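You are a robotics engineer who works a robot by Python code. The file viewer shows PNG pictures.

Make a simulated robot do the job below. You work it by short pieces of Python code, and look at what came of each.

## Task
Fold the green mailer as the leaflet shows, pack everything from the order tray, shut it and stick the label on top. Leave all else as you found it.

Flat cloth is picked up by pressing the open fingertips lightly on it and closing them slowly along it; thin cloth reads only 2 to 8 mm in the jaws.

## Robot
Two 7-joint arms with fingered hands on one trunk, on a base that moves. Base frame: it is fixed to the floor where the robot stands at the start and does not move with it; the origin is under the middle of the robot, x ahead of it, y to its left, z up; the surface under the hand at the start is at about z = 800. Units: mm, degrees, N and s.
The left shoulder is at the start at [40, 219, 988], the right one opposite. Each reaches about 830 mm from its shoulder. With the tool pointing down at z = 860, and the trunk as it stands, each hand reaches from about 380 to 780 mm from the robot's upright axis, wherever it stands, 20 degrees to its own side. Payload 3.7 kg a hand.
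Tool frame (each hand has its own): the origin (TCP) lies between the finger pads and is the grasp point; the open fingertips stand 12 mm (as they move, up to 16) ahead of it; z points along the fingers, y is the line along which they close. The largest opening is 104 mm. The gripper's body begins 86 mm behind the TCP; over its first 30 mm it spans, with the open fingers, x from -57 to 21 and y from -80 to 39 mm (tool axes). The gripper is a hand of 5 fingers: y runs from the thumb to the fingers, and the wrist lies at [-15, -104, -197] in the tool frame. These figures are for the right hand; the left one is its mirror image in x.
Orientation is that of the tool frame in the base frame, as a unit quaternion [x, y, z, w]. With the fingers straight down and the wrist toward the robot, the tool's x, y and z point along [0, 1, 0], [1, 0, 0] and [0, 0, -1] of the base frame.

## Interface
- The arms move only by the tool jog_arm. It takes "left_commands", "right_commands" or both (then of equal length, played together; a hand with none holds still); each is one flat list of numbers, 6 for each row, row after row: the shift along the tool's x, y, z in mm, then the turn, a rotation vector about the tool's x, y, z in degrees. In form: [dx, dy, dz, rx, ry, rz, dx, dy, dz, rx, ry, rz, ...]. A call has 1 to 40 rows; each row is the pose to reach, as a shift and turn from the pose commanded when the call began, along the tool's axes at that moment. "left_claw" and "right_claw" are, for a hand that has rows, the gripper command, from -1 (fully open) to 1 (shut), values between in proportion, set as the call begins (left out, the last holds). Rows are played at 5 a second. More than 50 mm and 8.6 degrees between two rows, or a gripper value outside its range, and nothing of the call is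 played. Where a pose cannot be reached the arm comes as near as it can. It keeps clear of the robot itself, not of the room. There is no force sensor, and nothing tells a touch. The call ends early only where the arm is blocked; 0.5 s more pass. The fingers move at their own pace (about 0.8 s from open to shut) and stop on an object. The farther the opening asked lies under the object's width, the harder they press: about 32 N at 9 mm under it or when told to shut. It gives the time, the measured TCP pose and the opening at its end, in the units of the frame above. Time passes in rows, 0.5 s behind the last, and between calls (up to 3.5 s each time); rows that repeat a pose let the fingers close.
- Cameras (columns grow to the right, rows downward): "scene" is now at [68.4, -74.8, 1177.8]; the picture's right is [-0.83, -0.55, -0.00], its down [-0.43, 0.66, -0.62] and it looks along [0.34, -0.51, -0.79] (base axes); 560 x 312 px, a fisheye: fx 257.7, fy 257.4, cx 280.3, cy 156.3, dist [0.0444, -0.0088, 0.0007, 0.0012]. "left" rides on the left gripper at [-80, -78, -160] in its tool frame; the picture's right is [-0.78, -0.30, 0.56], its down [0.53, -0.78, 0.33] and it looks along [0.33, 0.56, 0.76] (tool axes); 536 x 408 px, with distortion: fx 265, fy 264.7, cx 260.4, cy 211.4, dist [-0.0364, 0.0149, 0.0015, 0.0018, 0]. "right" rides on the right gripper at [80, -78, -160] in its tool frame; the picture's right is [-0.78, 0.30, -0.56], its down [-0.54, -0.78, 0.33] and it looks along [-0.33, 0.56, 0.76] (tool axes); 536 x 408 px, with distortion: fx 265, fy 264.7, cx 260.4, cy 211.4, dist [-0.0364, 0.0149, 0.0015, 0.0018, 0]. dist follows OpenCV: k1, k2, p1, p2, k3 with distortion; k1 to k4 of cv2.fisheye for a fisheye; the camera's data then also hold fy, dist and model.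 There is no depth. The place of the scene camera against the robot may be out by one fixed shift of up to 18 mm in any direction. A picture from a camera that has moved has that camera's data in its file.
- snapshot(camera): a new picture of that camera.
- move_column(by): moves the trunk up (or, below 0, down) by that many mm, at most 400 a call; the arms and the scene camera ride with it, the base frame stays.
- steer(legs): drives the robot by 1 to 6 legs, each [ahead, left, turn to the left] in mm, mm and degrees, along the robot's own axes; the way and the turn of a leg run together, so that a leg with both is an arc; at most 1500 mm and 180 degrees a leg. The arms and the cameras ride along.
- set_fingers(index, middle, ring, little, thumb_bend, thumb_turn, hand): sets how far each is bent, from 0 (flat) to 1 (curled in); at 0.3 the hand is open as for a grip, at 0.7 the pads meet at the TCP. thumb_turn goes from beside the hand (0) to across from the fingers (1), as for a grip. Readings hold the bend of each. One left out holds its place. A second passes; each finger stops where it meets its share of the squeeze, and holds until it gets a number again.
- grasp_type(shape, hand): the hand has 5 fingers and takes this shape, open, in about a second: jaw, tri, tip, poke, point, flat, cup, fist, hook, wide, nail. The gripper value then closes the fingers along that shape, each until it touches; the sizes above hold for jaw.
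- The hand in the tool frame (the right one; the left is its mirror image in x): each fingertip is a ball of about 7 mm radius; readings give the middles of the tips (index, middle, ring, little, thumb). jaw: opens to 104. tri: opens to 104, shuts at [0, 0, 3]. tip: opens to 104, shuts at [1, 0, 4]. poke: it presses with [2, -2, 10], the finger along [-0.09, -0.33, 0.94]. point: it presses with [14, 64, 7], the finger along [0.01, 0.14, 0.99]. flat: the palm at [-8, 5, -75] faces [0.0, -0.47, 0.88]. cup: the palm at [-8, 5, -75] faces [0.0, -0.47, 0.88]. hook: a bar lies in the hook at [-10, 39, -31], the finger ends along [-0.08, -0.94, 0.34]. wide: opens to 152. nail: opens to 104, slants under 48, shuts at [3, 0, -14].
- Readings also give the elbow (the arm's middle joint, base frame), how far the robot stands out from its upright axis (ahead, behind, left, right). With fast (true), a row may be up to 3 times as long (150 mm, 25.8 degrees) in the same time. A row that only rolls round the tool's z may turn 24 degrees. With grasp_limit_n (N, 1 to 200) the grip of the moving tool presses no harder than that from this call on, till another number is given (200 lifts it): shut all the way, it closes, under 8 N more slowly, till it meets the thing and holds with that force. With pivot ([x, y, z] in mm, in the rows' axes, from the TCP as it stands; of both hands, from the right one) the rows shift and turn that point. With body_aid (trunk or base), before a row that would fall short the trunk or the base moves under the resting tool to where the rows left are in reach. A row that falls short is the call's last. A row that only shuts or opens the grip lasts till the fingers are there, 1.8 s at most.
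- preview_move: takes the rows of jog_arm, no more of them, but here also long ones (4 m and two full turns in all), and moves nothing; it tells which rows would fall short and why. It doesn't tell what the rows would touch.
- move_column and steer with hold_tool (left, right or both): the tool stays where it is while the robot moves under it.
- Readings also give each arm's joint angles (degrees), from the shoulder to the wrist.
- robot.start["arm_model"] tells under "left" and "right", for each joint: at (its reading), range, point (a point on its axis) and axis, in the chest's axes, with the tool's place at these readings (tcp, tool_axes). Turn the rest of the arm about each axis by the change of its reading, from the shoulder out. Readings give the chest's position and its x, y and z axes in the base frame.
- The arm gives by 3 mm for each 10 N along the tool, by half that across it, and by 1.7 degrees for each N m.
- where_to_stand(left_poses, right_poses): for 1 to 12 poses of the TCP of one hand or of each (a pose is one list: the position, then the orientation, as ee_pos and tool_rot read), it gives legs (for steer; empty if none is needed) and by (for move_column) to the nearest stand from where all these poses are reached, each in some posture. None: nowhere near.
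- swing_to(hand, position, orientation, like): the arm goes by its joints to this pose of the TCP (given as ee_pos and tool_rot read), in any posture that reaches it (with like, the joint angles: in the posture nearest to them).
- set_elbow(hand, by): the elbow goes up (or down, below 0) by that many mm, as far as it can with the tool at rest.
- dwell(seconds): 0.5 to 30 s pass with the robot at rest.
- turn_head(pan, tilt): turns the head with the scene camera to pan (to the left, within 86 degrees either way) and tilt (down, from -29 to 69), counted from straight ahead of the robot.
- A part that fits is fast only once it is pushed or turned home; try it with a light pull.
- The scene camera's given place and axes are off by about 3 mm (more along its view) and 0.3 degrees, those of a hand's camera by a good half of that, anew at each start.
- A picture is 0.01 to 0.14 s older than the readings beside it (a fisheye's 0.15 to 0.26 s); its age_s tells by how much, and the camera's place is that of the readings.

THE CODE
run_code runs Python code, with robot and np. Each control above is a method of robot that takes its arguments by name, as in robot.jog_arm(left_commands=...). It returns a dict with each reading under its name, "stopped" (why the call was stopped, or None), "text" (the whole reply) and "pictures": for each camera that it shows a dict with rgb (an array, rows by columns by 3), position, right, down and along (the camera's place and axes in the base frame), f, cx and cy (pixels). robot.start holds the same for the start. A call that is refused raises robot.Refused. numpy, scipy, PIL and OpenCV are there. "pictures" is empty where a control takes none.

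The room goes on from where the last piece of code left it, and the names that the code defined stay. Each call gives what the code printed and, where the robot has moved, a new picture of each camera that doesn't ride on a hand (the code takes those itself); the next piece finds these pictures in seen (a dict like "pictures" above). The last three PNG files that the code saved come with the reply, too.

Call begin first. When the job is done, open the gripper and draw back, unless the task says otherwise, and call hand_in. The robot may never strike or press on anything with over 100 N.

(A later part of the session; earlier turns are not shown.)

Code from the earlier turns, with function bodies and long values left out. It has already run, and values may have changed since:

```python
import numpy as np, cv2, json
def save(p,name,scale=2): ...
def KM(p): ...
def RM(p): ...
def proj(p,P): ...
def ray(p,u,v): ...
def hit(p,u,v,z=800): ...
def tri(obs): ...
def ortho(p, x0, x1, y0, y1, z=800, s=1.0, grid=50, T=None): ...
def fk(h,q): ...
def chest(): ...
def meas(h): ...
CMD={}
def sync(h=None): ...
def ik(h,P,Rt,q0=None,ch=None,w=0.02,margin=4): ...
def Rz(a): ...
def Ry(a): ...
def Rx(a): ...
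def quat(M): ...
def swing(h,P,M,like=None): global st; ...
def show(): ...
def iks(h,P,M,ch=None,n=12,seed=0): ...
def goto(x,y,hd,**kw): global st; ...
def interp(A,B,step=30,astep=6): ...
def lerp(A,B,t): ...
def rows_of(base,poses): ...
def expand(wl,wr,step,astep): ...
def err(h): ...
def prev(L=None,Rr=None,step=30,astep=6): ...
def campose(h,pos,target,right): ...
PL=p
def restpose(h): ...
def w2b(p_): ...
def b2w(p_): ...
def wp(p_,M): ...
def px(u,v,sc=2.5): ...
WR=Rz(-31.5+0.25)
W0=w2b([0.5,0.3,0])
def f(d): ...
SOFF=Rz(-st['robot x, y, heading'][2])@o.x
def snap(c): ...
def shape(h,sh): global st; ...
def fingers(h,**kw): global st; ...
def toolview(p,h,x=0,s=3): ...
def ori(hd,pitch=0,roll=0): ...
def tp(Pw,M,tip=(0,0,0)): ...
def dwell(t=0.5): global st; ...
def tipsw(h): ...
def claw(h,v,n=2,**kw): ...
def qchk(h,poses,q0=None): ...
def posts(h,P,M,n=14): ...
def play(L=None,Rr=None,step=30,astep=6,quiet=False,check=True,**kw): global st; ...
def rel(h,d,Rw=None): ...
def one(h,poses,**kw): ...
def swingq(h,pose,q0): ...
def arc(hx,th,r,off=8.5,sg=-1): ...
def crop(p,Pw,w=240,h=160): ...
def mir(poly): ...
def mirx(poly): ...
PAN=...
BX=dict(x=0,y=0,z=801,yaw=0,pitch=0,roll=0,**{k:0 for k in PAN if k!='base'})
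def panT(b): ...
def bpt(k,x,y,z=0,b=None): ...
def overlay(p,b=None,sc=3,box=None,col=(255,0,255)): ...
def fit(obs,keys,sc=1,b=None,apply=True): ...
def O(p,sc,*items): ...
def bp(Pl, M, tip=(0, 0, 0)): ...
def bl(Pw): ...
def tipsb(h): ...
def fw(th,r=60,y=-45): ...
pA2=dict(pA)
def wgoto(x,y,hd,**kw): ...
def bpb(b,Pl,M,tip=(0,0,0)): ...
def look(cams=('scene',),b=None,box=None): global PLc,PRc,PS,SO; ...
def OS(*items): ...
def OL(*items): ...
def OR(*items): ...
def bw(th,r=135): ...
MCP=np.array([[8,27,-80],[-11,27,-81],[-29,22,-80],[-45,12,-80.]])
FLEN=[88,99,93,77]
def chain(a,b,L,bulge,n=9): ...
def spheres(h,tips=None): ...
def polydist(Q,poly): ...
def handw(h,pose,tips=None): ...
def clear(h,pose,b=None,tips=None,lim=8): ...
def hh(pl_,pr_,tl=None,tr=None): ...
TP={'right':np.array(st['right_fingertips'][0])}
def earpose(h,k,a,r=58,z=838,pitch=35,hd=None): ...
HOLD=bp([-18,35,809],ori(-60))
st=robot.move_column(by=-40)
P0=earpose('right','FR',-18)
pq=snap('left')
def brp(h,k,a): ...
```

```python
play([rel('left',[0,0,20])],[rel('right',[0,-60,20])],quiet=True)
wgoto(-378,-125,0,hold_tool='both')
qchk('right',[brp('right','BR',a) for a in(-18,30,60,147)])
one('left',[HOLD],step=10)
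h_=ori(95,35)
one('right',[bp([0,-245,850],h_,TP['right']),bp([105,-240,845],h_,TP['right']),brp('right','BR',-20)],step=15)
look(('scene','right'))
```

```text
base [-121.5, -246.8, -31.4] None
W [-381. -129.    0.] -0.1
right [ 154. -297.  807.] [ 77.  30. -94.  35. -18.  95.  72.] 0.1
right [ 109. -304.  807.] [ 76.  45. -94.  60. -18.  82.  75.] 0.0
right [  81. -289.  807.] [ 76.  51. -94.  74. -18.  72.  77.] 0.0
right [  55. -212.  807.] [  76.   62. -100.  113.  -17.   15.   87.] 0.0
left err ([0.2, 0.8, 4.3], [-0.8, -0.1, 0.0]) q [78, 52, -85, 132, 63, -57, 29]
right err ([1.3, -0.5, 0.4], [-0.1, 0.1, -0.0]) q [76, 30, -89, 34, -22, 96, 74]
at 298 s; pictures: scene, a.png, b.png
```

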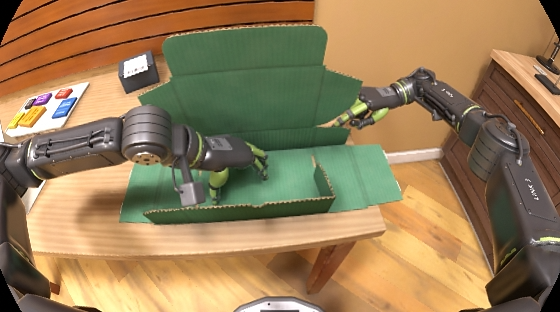

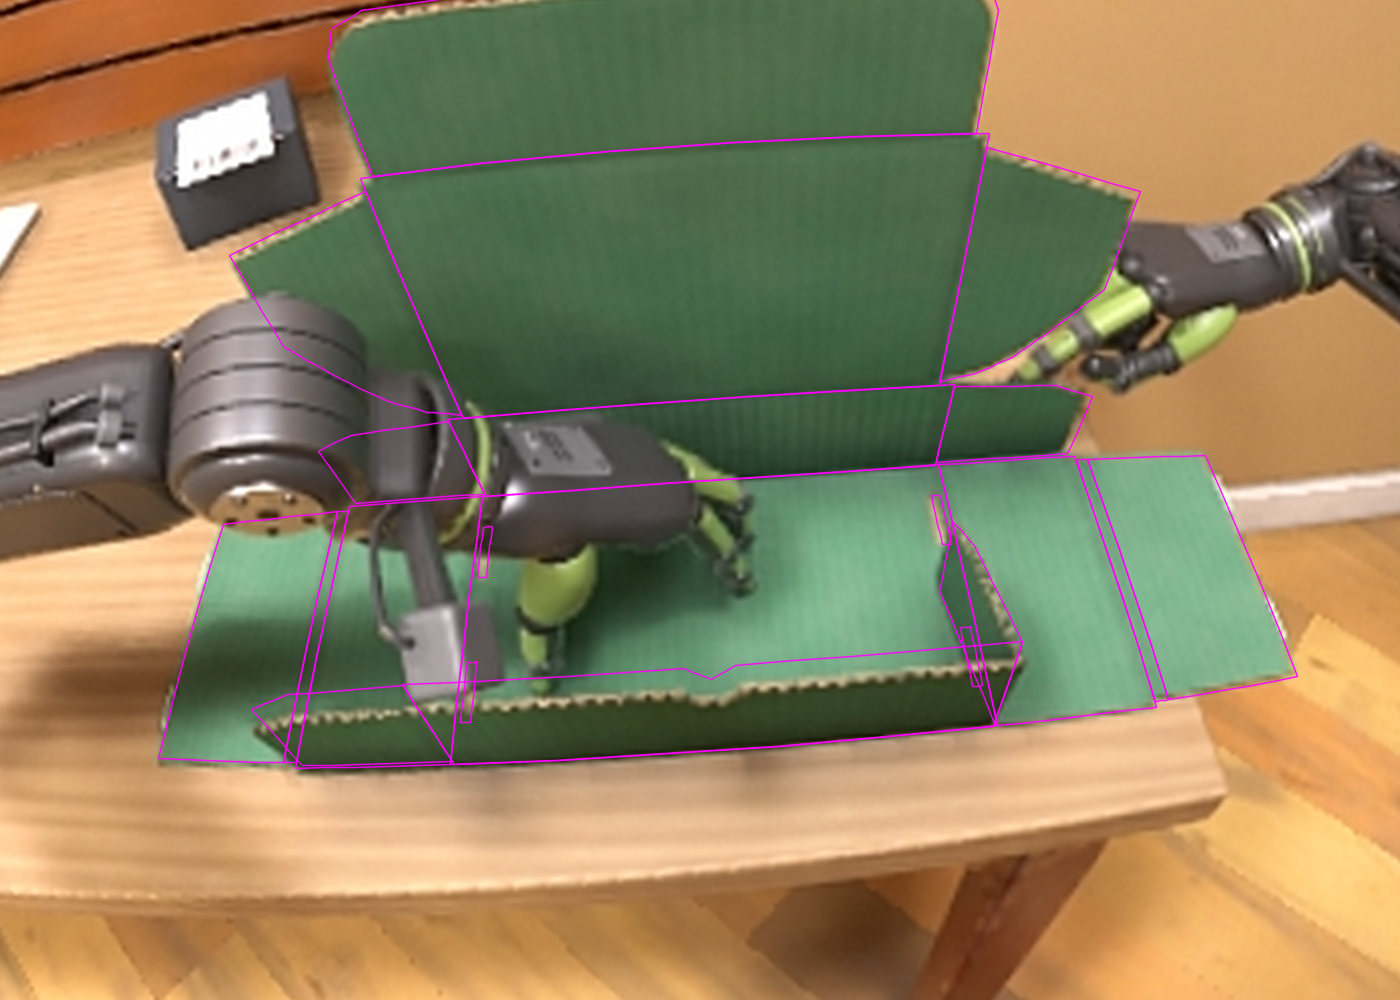

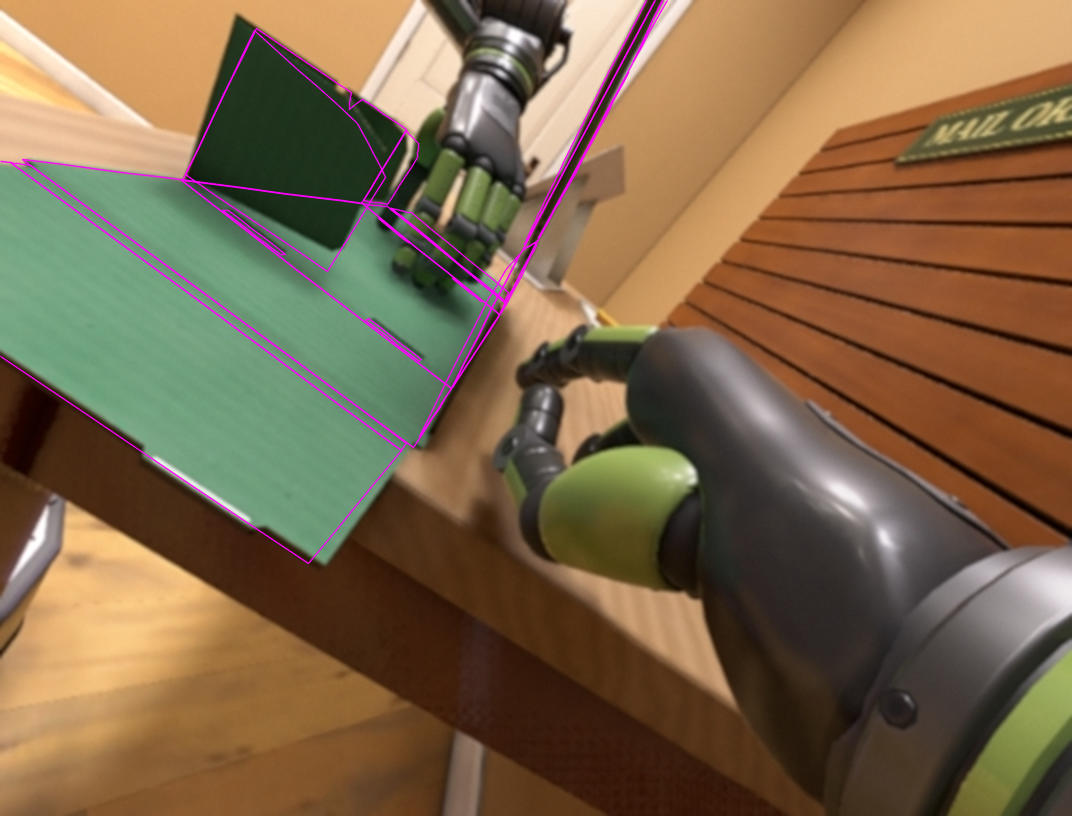

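```python
BX['F']=82
one('right',[brp('right','BR',a) for a in range(-12,147,6)],step=10)
pq=snap('right'); print(tipsb('right'))
one('right',[brp('right','BR',a) for a in range(136,55,-10)],step=15)
BX.update(BR=97,B=92)
look(('scene','right')); save(overlay(pq,dict(BX,BR=144),sc=2),'c.png',1)
```

```text
right err ([-0.3, -2.4, 4.1], [0.2, -0.0, -0.1]) q [72, 63, -96, 112, -24, 17, 93]
[[  39.5  -80.9  851.7]
 [  24.3 -176.7  854.6]
 [  34.5 -187.7  855.9]
 [  44.5 -195.5  860.2]
 [  18.3 -122.2  850.7]]
right err ([-0.7, 0.8, 2.3], [-0.1, 0.3, -0.2]) q [74, 51, -90, 73, -21, 73, 79]
at 307 s; pictures: scene, a.png, b.png, c.png
```

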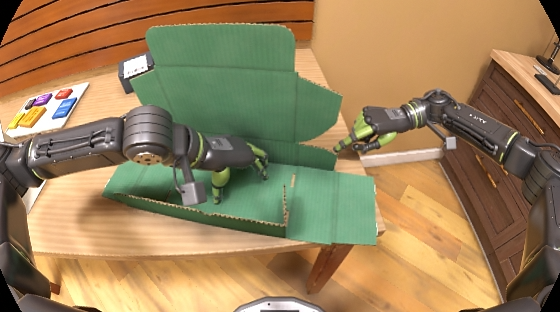

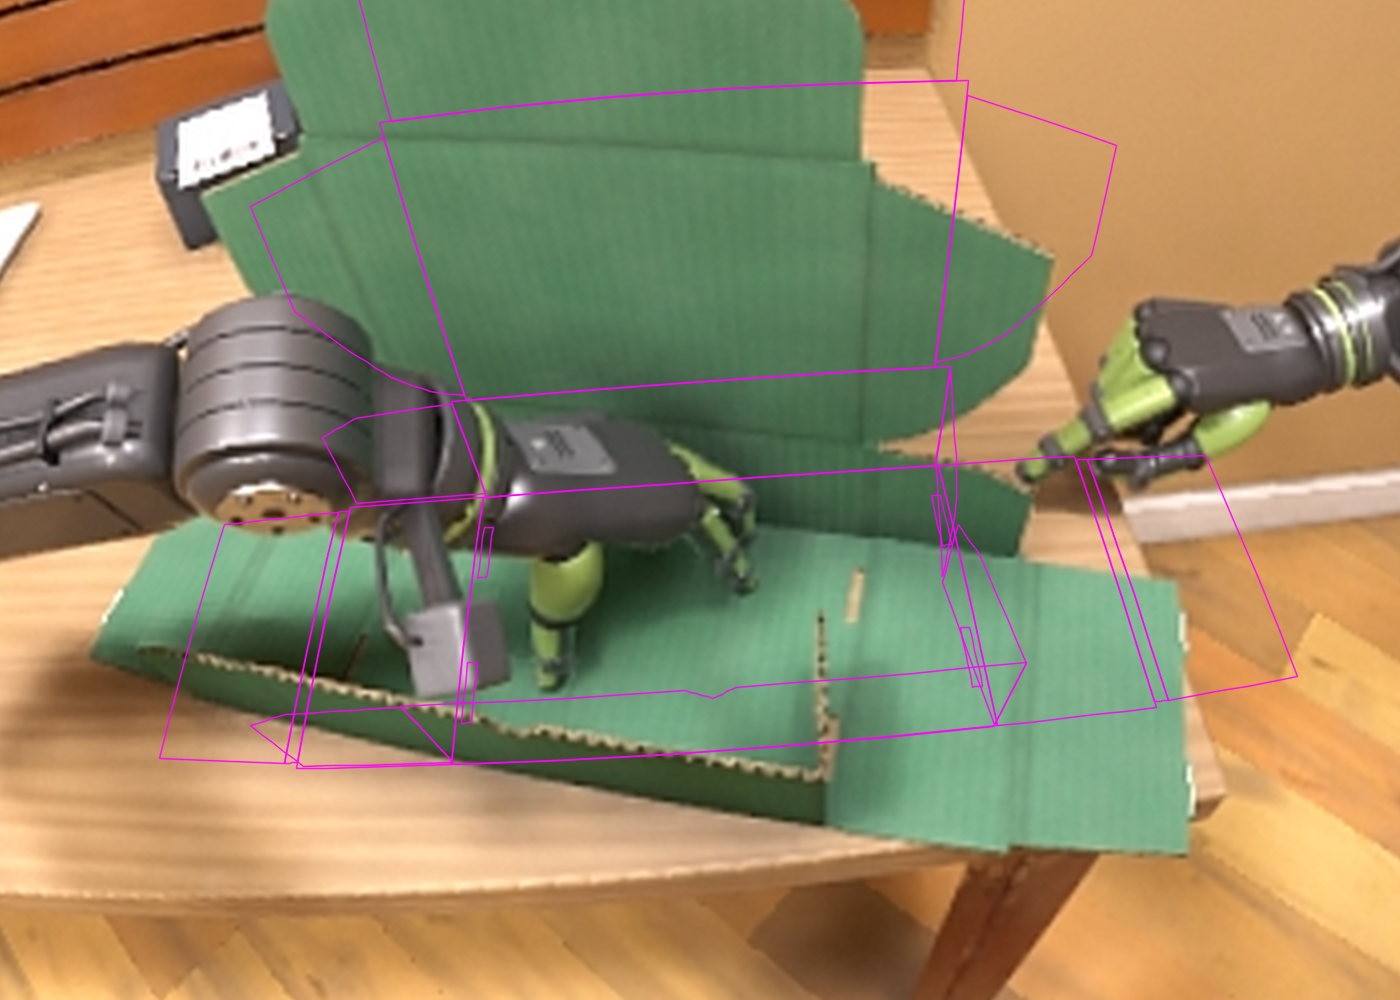

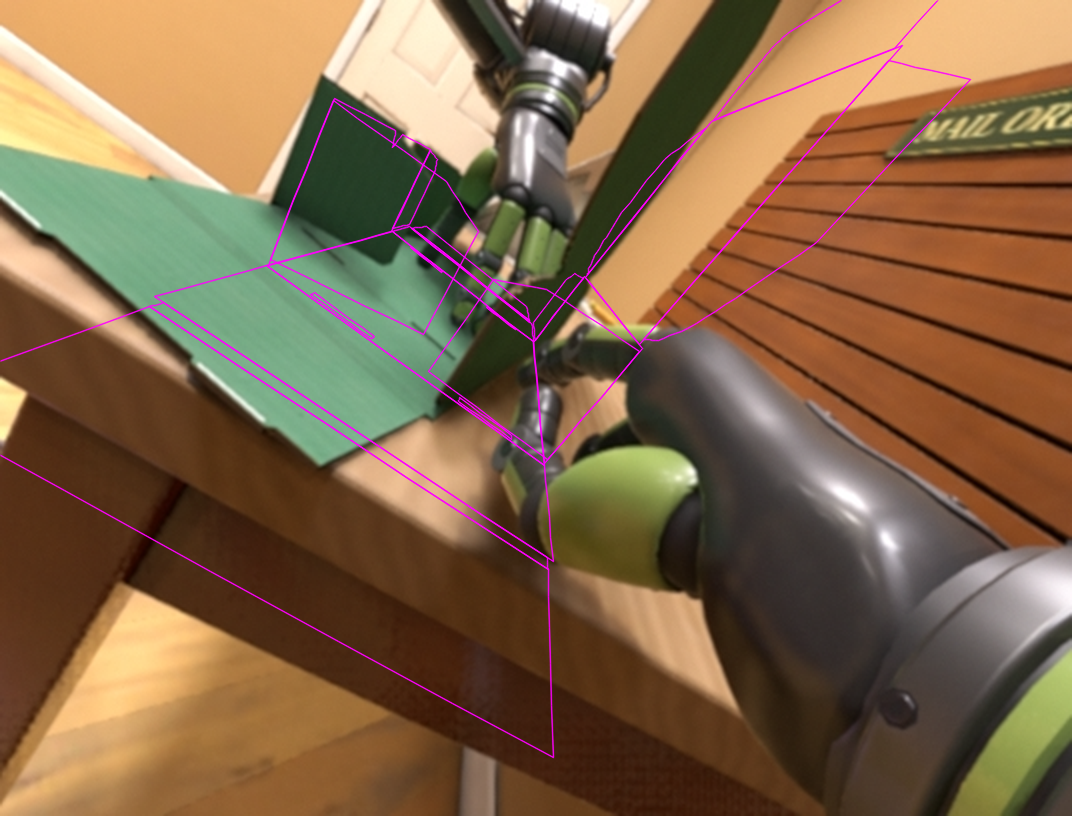

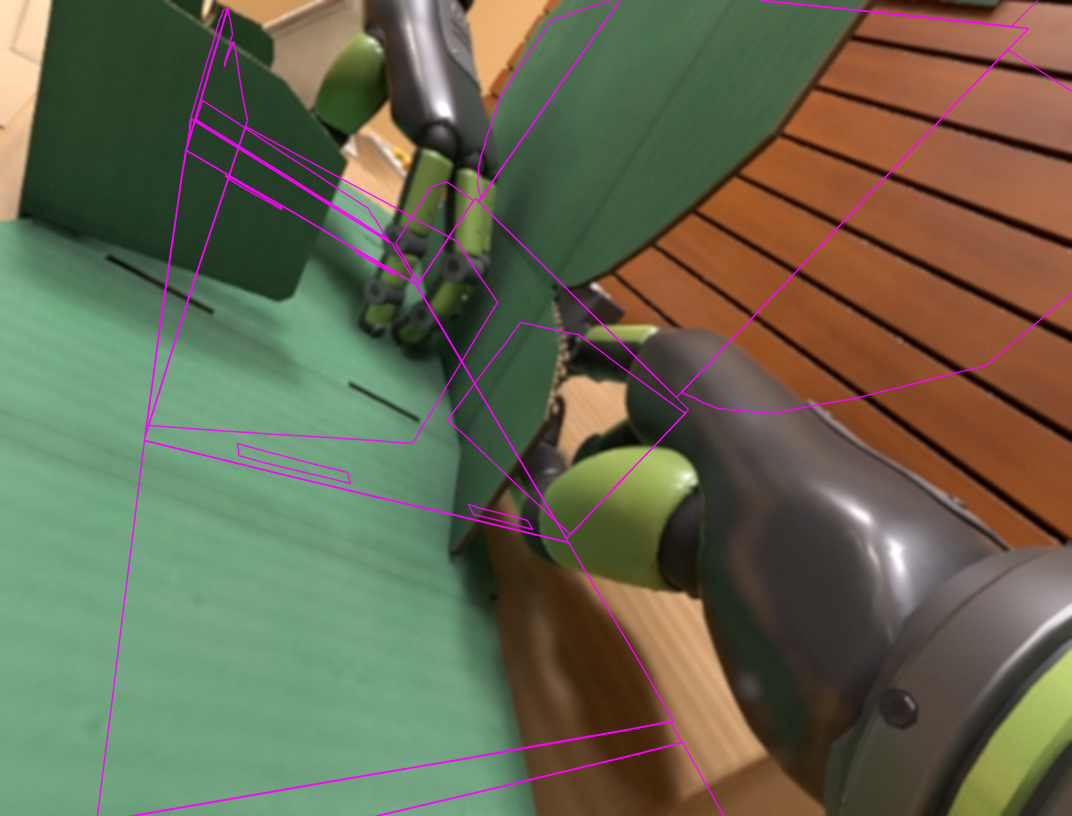

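```python
one('right',[rel('right',[0,-70,30])])
BX.update(BR=0,B=100,yaw=-10,x=-25,y=-50)
fit(OS(('base',(43,-122.5),(856,596)),('IR',(76,-289),(1176,581)),('IR',(-76,-289),(1187,854)),('IL',(-76,289),(89,657)),('DL',(289,187),(203,192)),('DR',(289,-187),(1052,257)),('lid',(320,-118),(875,164)),('lid',(320,118),(300,137)),('F',(-159,-126),(824,778)),('F',(-149,0),(517,733)),('FR',(-142,-203),(821,615))),['x','y','yaw','B','F','FR'])
look(('scene','right'))
```

```text
right err ([-0.0, 0.6, 2.0], [-0.2, 0.2, 0.1]) q [76, 55, -89, 68, -21, 84, 79]
{'x': -4.8, 'y': -27.0, 'yaw': -9.8, 'B': 95.8, 'F': 81.0, 'FR': 100.3} res 1.8
at 308 s; pictures: scene, a.png, b.png
```

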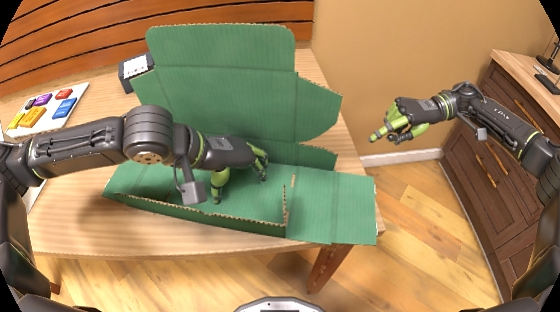

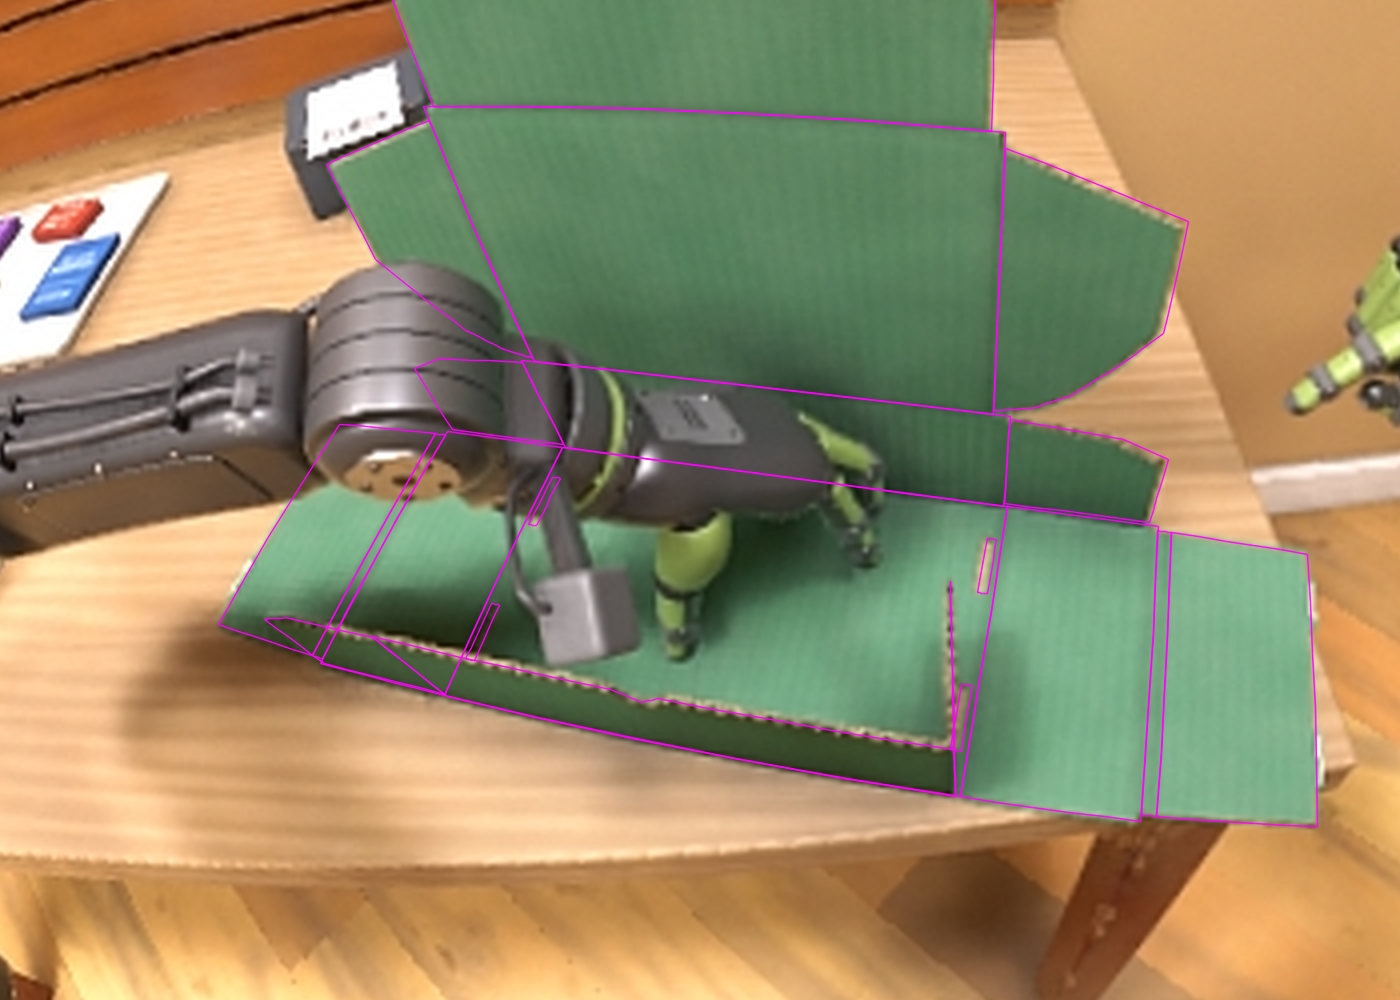

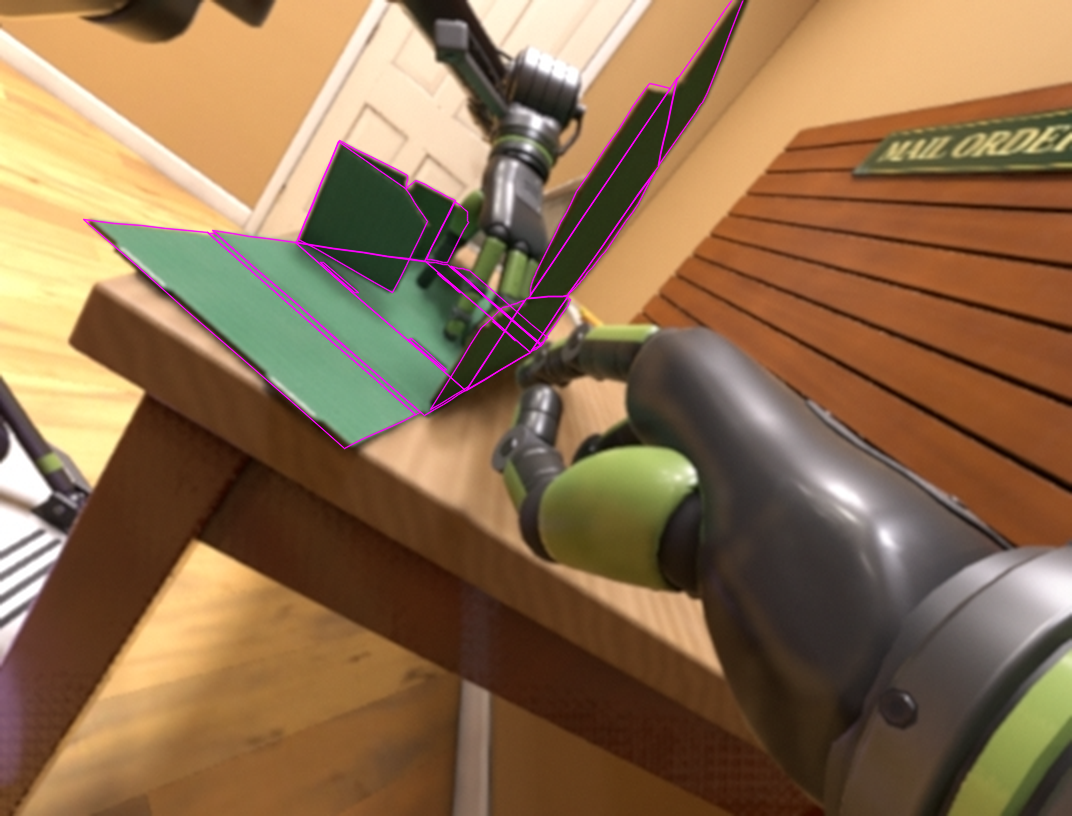

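```python
print(clear('left',meas('left')))
def holdp(x,y,z,hd,tilt): return bp([x,y,z-3.5],Ry(tilt)@ori(hd),(0,0,3.5))
for tilt,B_ in((-8,100),(0,90),(3,88)):
    print(tilt,clear('left',holdp(18,20,808,-88,tilt),dict(BX,B=B_),lim=12))
qchk('left',[holdp(18,20,808,-88,3)])
qchk('right',[brp('right','BR',a) for a in(-18,30,60,147)])
print(hh(holdp(18,20,808,-88,3),brp('right','BR',147)))
```

```text
B/little:1 base/indexT:1 B/littleT:1 base/thumbT:1 base/middleT:2 table/indexT:3 table/thumbT:4 table/middleT:5 base/ringT:6 B/ring:8
-8 base/indexT:-7 base/thumbT:-5 table/indexT:-5 base/middleT:-4 DL/wrist:-3 table/thumbT:-3 lid/wrist:-3 table/middleT:-1 lid/palm:0 base/index:2 base/ringT:3 T/wrist:4 table/index:5 lid/little:5 table/ringT:5 B/little:5 base/thumb:6 base/middle:7 B/littleT:8 table/thumb:8 lid/flange:11
0 base/indexT:-6 base/middleT:-5 base/thumbT:-5 table/indexT:-4 table/middleT:-3 table/thumbT:-3 base/ringT:-1 table/ringT:1 base/index:3 lid/palm:5 base/middle:5 DL/wrist:5 table/index:6 lid/wrist:6 base/thumb:7 table/middle:8 table/thumb:9 B/little:9 base/ring:9 lid/little:9 B/palm:9 B/littleT:10
3 base/indexT:-6 base/middleT:-6 base/thumbT:-5 table/indexT:-4 table/middleT:-4 base/ringT:-3 table/thumbT:-2 table/ringT:-0 DL/wrist:2 lid/wrist:2 lid/palm:3 base/index:3 base/middle:5 table/index:6 B/palm:7 base/thumb:7 table/middle:7 base/ring:7 lid/little:8 B/little:8 B/littleT:10
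left [ 17. -10. 808.] [ 69.  48. -71. 107. 105. -71. -44.] 0.0
right [  81. -271.  807.] [ 72.  56. -90.  85. -21.  57.  83.] 0.0
right [  34. -265.  807.] [ 70.  64. -90. 100. -22.  48.  84.] 0.0
right [  11. -244.  807.] [ 69.  66. -92. 108. -23.  39.  85.] 0.0
right [   4. -163.  807.] [  69.   59. -101.  133.  -13.  -23.   81.] 0.0
(26, 'middle', 'indexT')
at 308 s; pictures: none, as the robot has not moved
```

```python
one('left',[rel('left',[-8,0,20]),holdp(8,25,832,-70,-8),holdp(19,25,830,-88,-11)],step=15)
one('left',[holdp(19,25,807,-88,-11)],step=10)
one('left',[holdp(19,25,807,-88,4)],astep=3)
print(tipsb('left'))
BX.update(B=88)
look(('scene','right'))
```

```text
left err ([0.6, 0.8, 1.4], [-0.1, 0.0, -0.0]) q [78, 57, -81, 118, 101, -57, -46]
left err ([0.0, 1.2, 6.1], [-0.7, 0.1, 0.0]) q [79, 58, -84, 118, 101, -54, -47]
left err ([1.7, -0.4, 7.7], [-1.4, 0.2, 0.4]) q [80, 51, -84, 106, 113, -65, -48]
[[ 16.7 -27.8 811.8]
 [ 33.7 -26.7 811.9]
 [ 50.6 -27.  814.2]
 [ 67.1 -24.7 830.3]
 [ 17.3  79.9 811. ]]
at 313 s; pictures: scene, a.png, b.png
```

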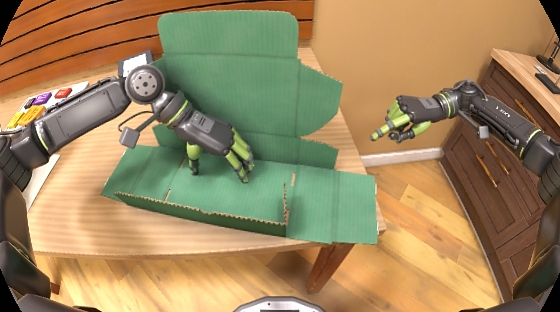

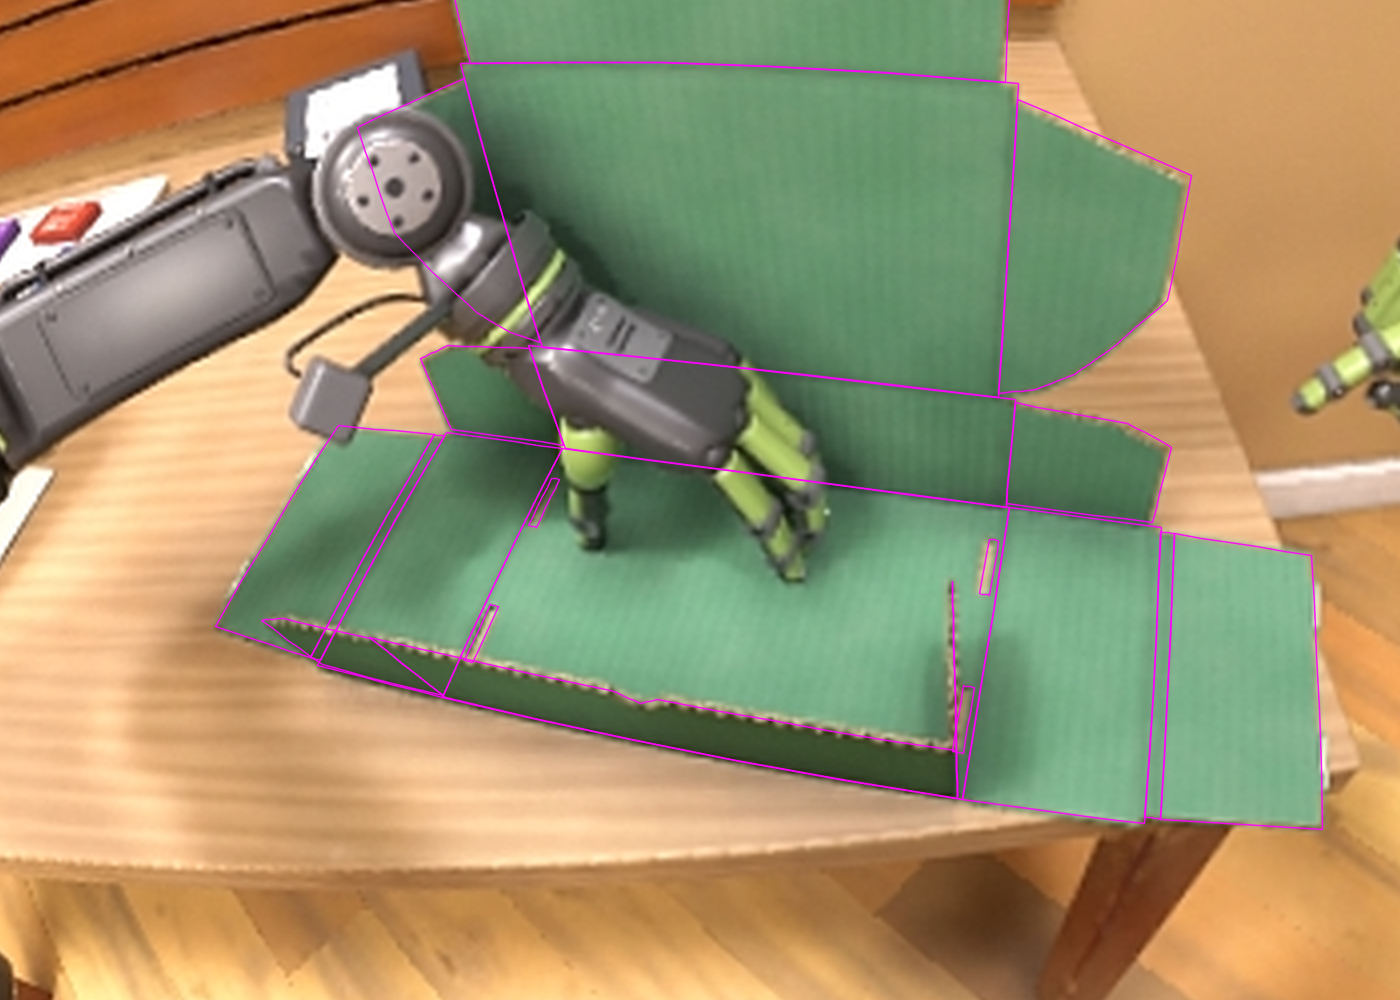

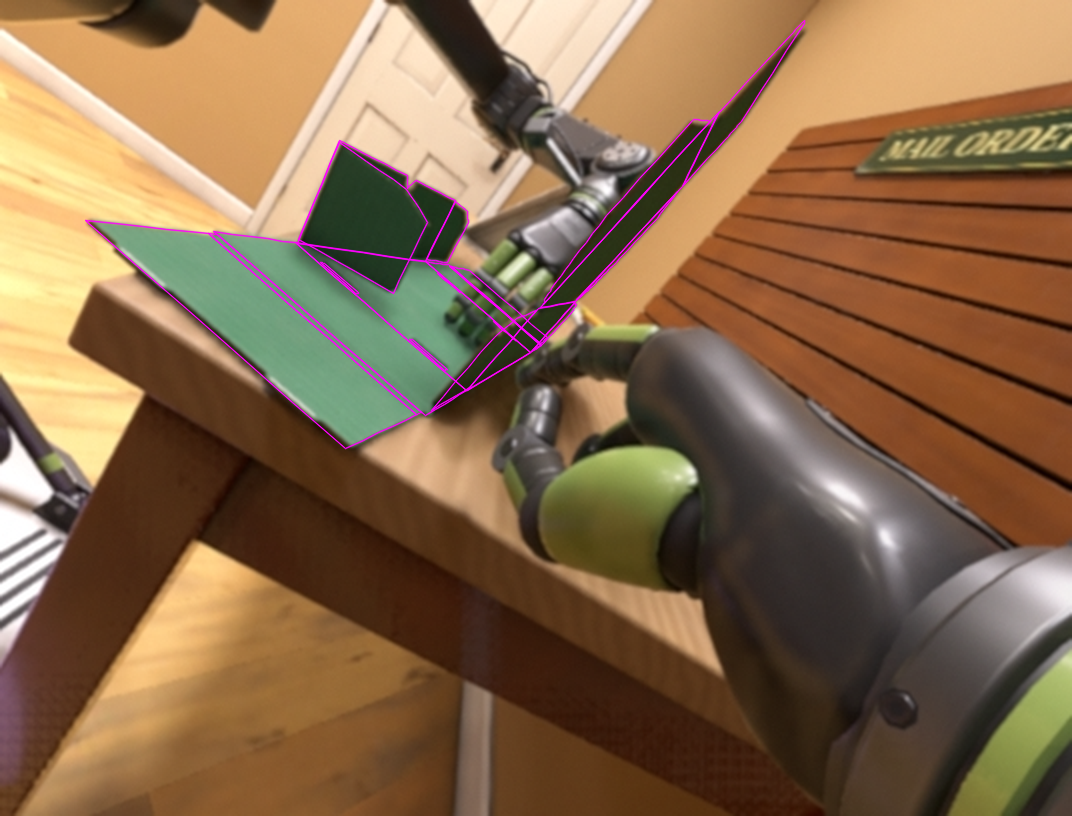

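```python
BX['B']=89
def brp(h,k,a): return earpose(h,k,a,r=58,z=834,hd=np.interp(a,[0,60,100,148],[100,95,82,68]))
one('right',[bp([105,-240,845],ori(98,35),TP['right']),brp('right','BR',-18)],step=15)
one('right',[brp('right','BR',a) for a in range(-12,61,6)],step=10)
look(('scene','right'),dict(BX,BR=60))
```

```text
right err ([1.7, 1.1, 0.4], [0.1, 0.3, 0.0]) q [73, 55, -92, 85, -20, 57, 82]
right err ([0.5, -0.0, 1.6], [0.0, 0.3, 0.1]) q [71, 66, -93, 108, -22, 39, 85]
at 318 s; pictures: scene, a.png, b.png
```

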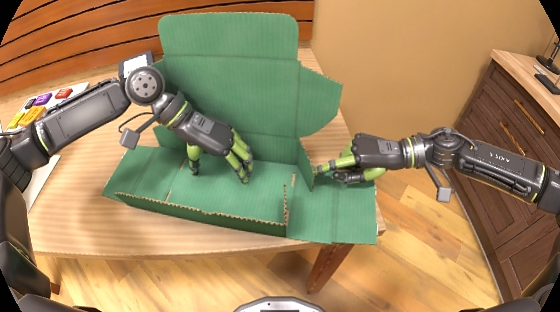

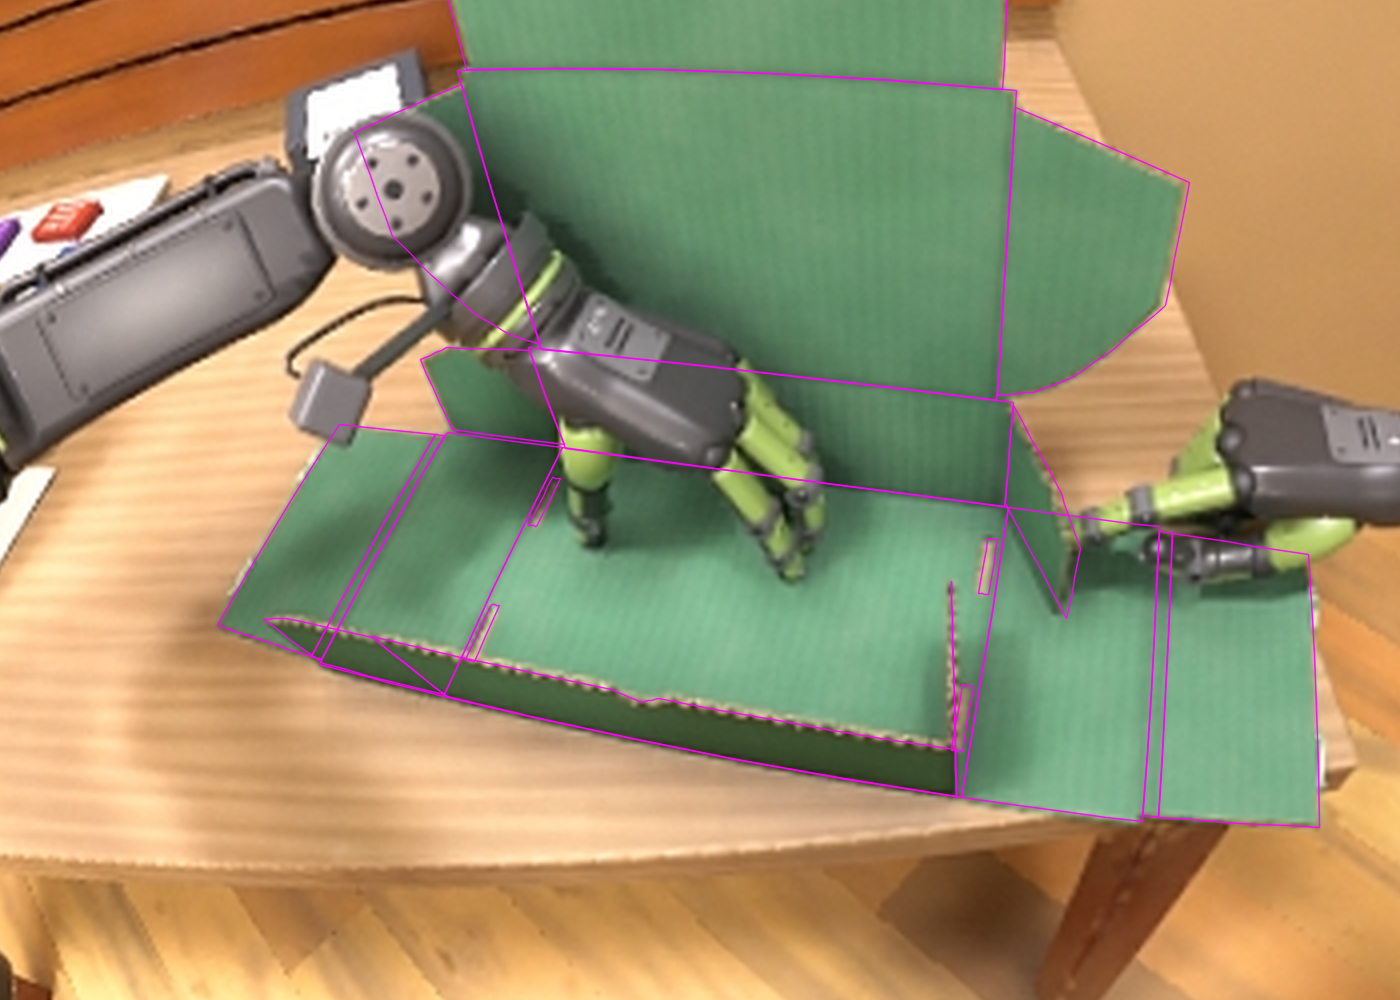

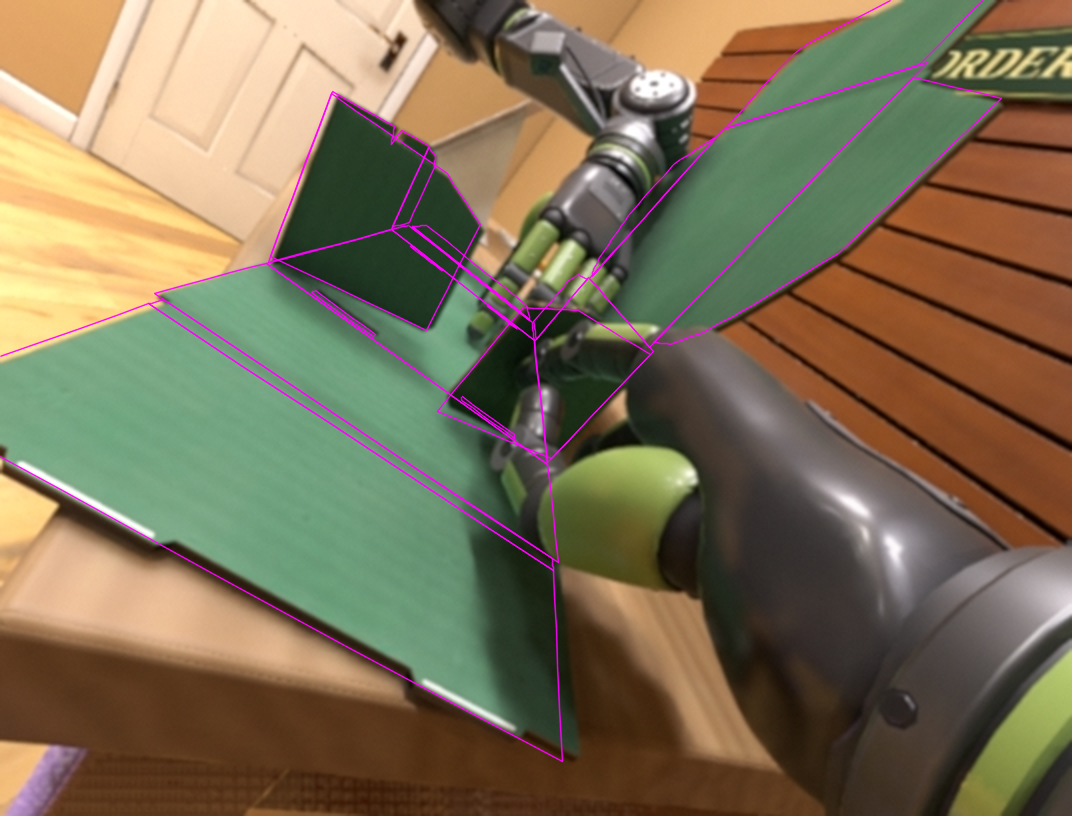

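```python
one('right',[brp('right','BR',a) for a in range(66,146,6)],step=10)
one('right',[brp('right','BR',a) for a in range(134,60,-10)],step=15)
one('right',[rel('right',[-20,-80,40])])
BX['BR']=97
look(('scene','right'))
```

```text
right err ([-1.6, 0.7, 3.6], [0.3, -0.3, 0.4]) q [78, 59, -110, 130, -25, -15, 95]
right err ([-0.8, 0.2, 1.8], [-0.0, 0.1, 0.3]) q [70, 66, -93, 110, -23, 36, 86]
right err ([1.3, -1.3, 0.7], [0.0, 0.1, 0.2]) q [72, 79, -89, 110, -21, 50, 86]
at 325 s; pictures: scene, a.png, b.png
```

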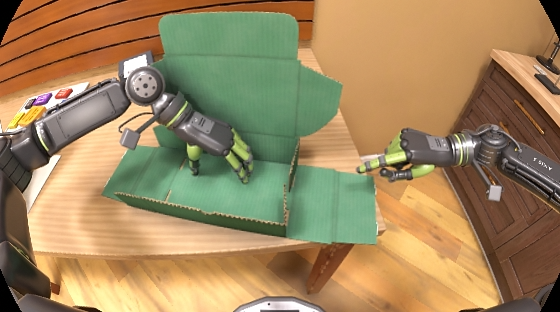

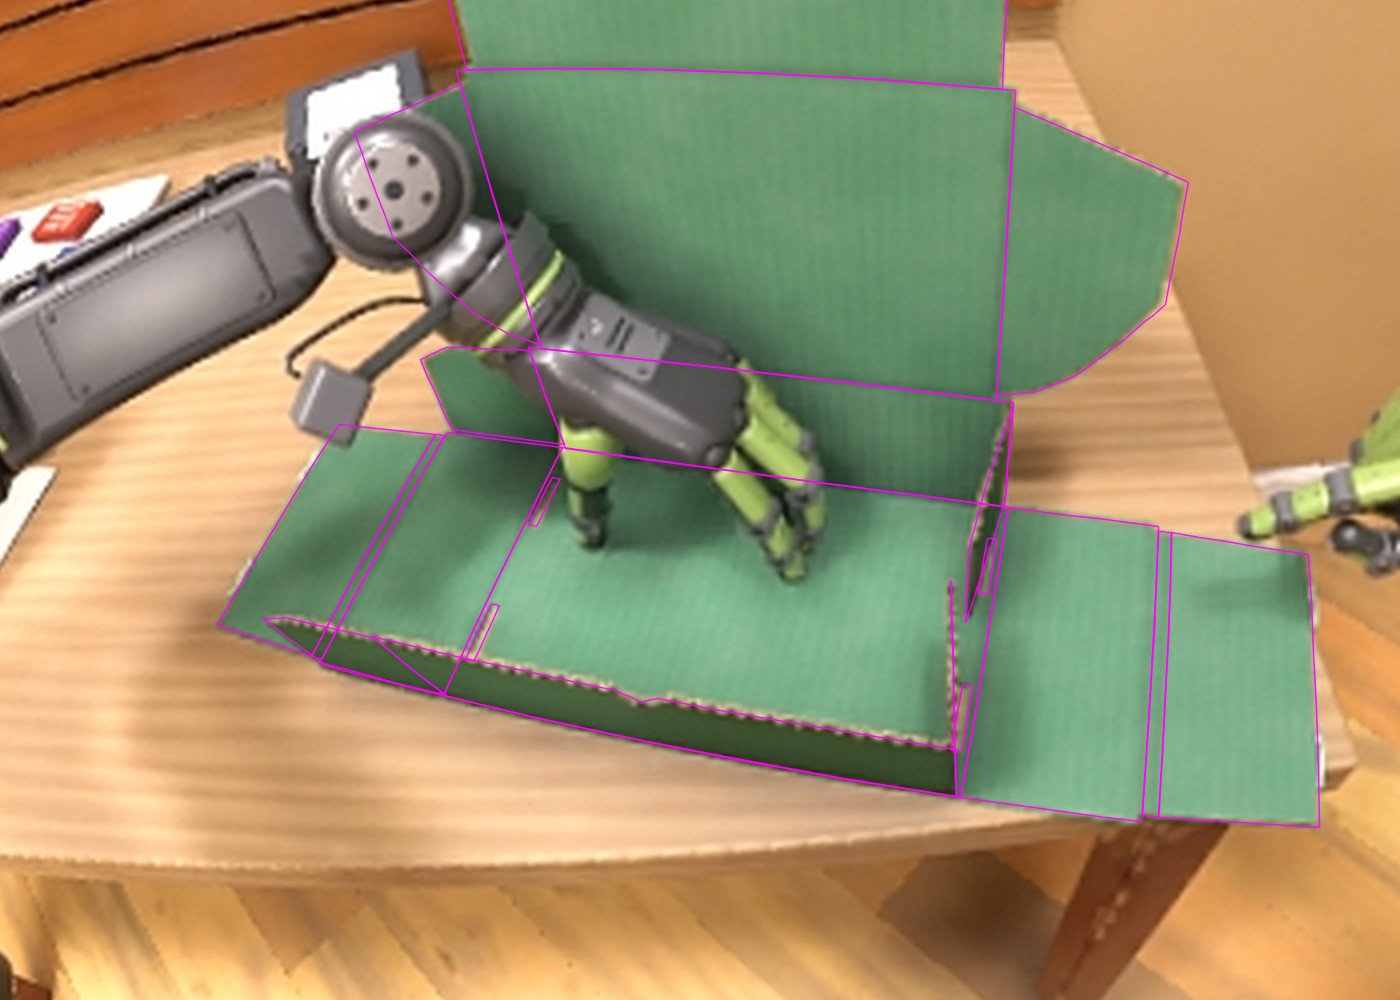

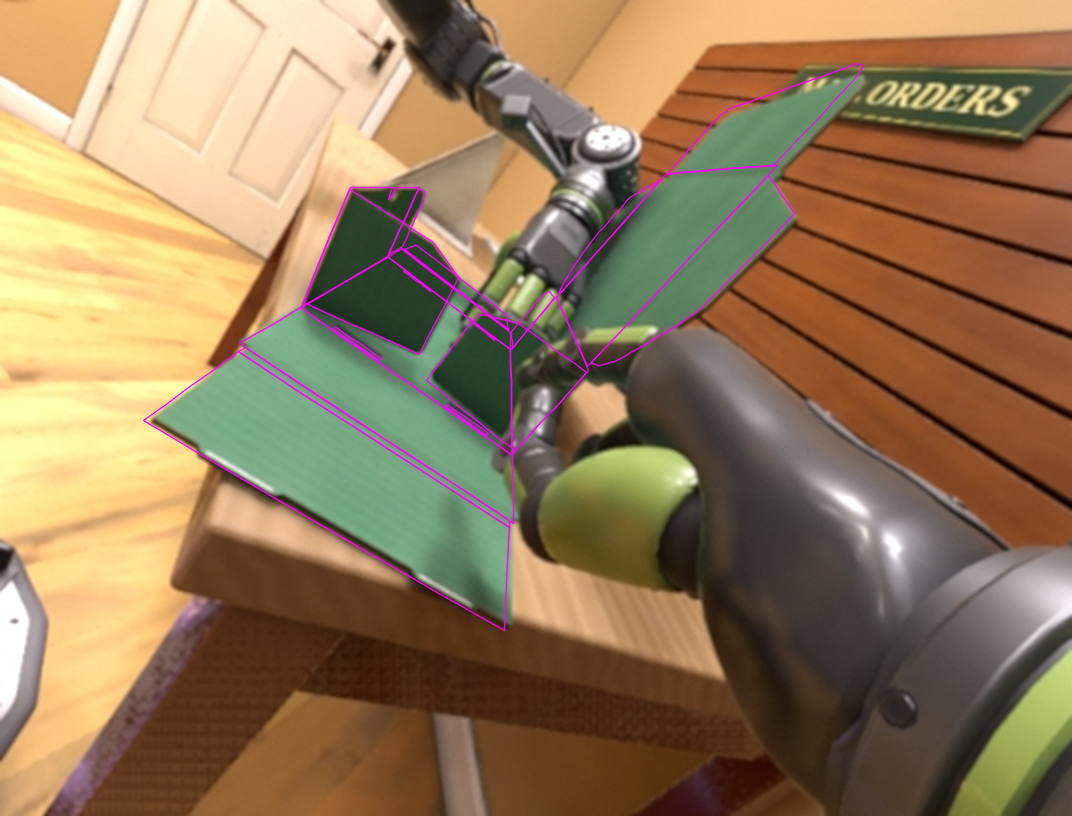

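```python
one('left',[holdp(15,25,825,-88,-3),holdp(5,25,850,-80,-5),bp([-30,80,940],ori(-60))],step=15)
LFa=b2w([443,147,815]);LFb=b2w([696,485,815]);print(LFa,LFb,b2w(hit(pA2,*px(241,475),800)),b2w(hit(pA2,*px(312,348),800)))
print(b2w(tri([(pA2,*px(194,196)),(dict(PL,position=PL['position']+Rz(-36.8)@SOFF),100+1110/4,302/4)])[0]))
h_=ori(60,28)
one('right',[bp([-110,-250,880],h_,TP['right']),bp([-118,-112,850],h_,TP['right']),bp([-108,-112,822],h_,TP['right'])],step=15)
print(clear('right',CMD['right']),clear('right',bp([-20,-112,822],h_,TP['right']),dict(BX,x=BX['x']+70)))
one('right',[bp([-22,-118,822],h_,TP['right'])],step=8)
one('right',[rel('right',[-25,-15,10]),rel('right',[-50,-80,110])],step=15)
BX.update(x=30,y=-35,yaw=4,B=92)
look(('scene','left'))
```

```text
left err ([0.6, -0.0, 0.7], [-0.2, -0.1, 0.0]) q [93, 71, -75, 126, 110, -67, -14]
[-102.91482762  500.90395676  815.        ] [-61.9674856  921.11380336 815.        ] [-104.83995529  502.85968781  800.        ] [ 84.6043841  485.38385702 800.        ]
[  37.99161207  485.13116166 1062.69455351]
Traceback (most recent call last):
  File "code59", line 6, in <module>
    one('right',[bp([-110,-250,880],h_,TP['right']),bp([-118,-112,850],h_,TP['right']),bp([-108,-112,822],h_,TP['right'])],step=15)
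    ~~~^^^^^^^^^^^^^^^^^^^^^^^^^^^^^^^^^^^^^^^^^^^^^^^^^^^^^^^^^^^^^^^^^^^^^^^^^^^^^^^^^^^^^^^^^^^^^^^^^^^^^^^^^^^^^^^^^^^^^^^^^^^^
  File "code23", line 23, in one
    def one(h,poses,**kw): return play(poses,None,**kw) if h=='left' else play(None,poses,**kw)
                                                                          ~~~~^^^^^^^^^^^^^^^^^
  File "code23", line 9, in play
    raise RuntimeError('PREVIEW: '+'\n'.join(x for x in o['text'].split('\n') if 'fingertips' not in x))
RuntimeError: PREVIEW: right hand would fall short: row 8, 9, 10, 11, 12, 13, 14, 15, 16, 17, 18, 19, 20, 21, 22, 23, 24 (row 8: joint 4 at its end (1 is at the shoulder); short by 11.0 mm and 2.0 degrees; the last pose is in reach with the trunk moved by 100.0 mm; with body_aid the robot looks for a place from which the rows are in reach)
at 328 s; pictures: scene
```

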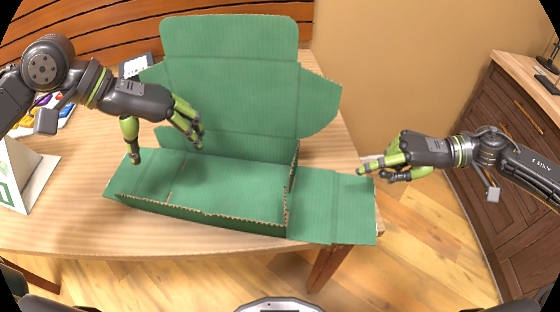

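```python
wgoto(-470,-90,0)
st=robot.move_column(by=40); sync(); show()
h_=ori(60,28)
one('right',[bp([-110,-250,880],h_,TP['right']),bp([-118,-112,850],h_,TP['right']),bp([-108,-112,822],h_,TP['right'])],step=15)
print(clear('right',CMD['right']),'|',clear('right',bp([-20,-112,822],h_,TP['right']),dict(BX,x=BX['x']+70)))
one('right',[bp([-22,-118,822],h_,TP['right'])],step=8)
one('right',[rel('right',[-25,-15,10]),rel('right',[-50,-80,110])],step=15)
BX.update(x=30,y=-35,yaw=4,B=92)
look(('scene','left'))
```

```text
base [-173.3, -165.3, -31.3] None
W [-468.  -86.    0.] -0.1
left [226.4, -195.0, 977.3] [0.995, -0.096, 0.0, 0.002] w 94.4 q [92.6, 71.1, -74.7, 125.9, 110.0, -67.5, -14.1] elb [228.6, 189.5, 1100.9]
right [41.8, -522.7, 884.7] [0.304, 0.904, 0.284, 0.093] w 0.2 q [71.9, 79.2, -90.0, 110.2, -20.4, 49.5, 85.0] elb [-348.5, -676.0, 1068.5]
t 331.0 base [-173.2, -165.3, -31.3] chest [-173.1, -166.0, 1091.1] stopped None
Traceback (most recent call last):
  File "code60", line 5, in <module>
    one('right',[bp([-110,-250,880],h_,TP['right']),bp([-118,-112,850],h_,TP['right']),bp([-108,-112,822],h_,TP['right'])],step=15)
    ~~~^^^^^^^^^^^^^^^^^^^^^^^^^^^^^^^^^^^^^^^^^^^^^^^^^^^^^^^^^^^^^^^^^^^^^^^^^^^^^^^^^^^^^^^^^^^^^^^^^^^^^^^^^^^^^^^^^^^^^^^^^^^^
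  File "code23", line 23, in one
    def one(h,poses,**kw): return play(poses,None,**kw) if h=='left' else play(None,poses,**kw)
                                                                          ~~~~^^^^^^^^^^^^^^^^^
  File "code23", line 9, in play
    raise RuntimeError('PREVIEW: '+'\n'.join(x for x in o['text'].split('\n') if 'fingertips' not in x))
RuntimeError: PREVIEW: right hand would fall short: row 8, 9, 10, 11, 12, 13, 14, 15, 16, 17 (row 8: joint 4 at its end (1 is at the shoulder); short by 8.0 mm and 0.0 degrees; another posture of the arm reaches the last pose; with body_aid the robot looks for a place from which the rows are in reach)
at 331 s; pictures: scene
```

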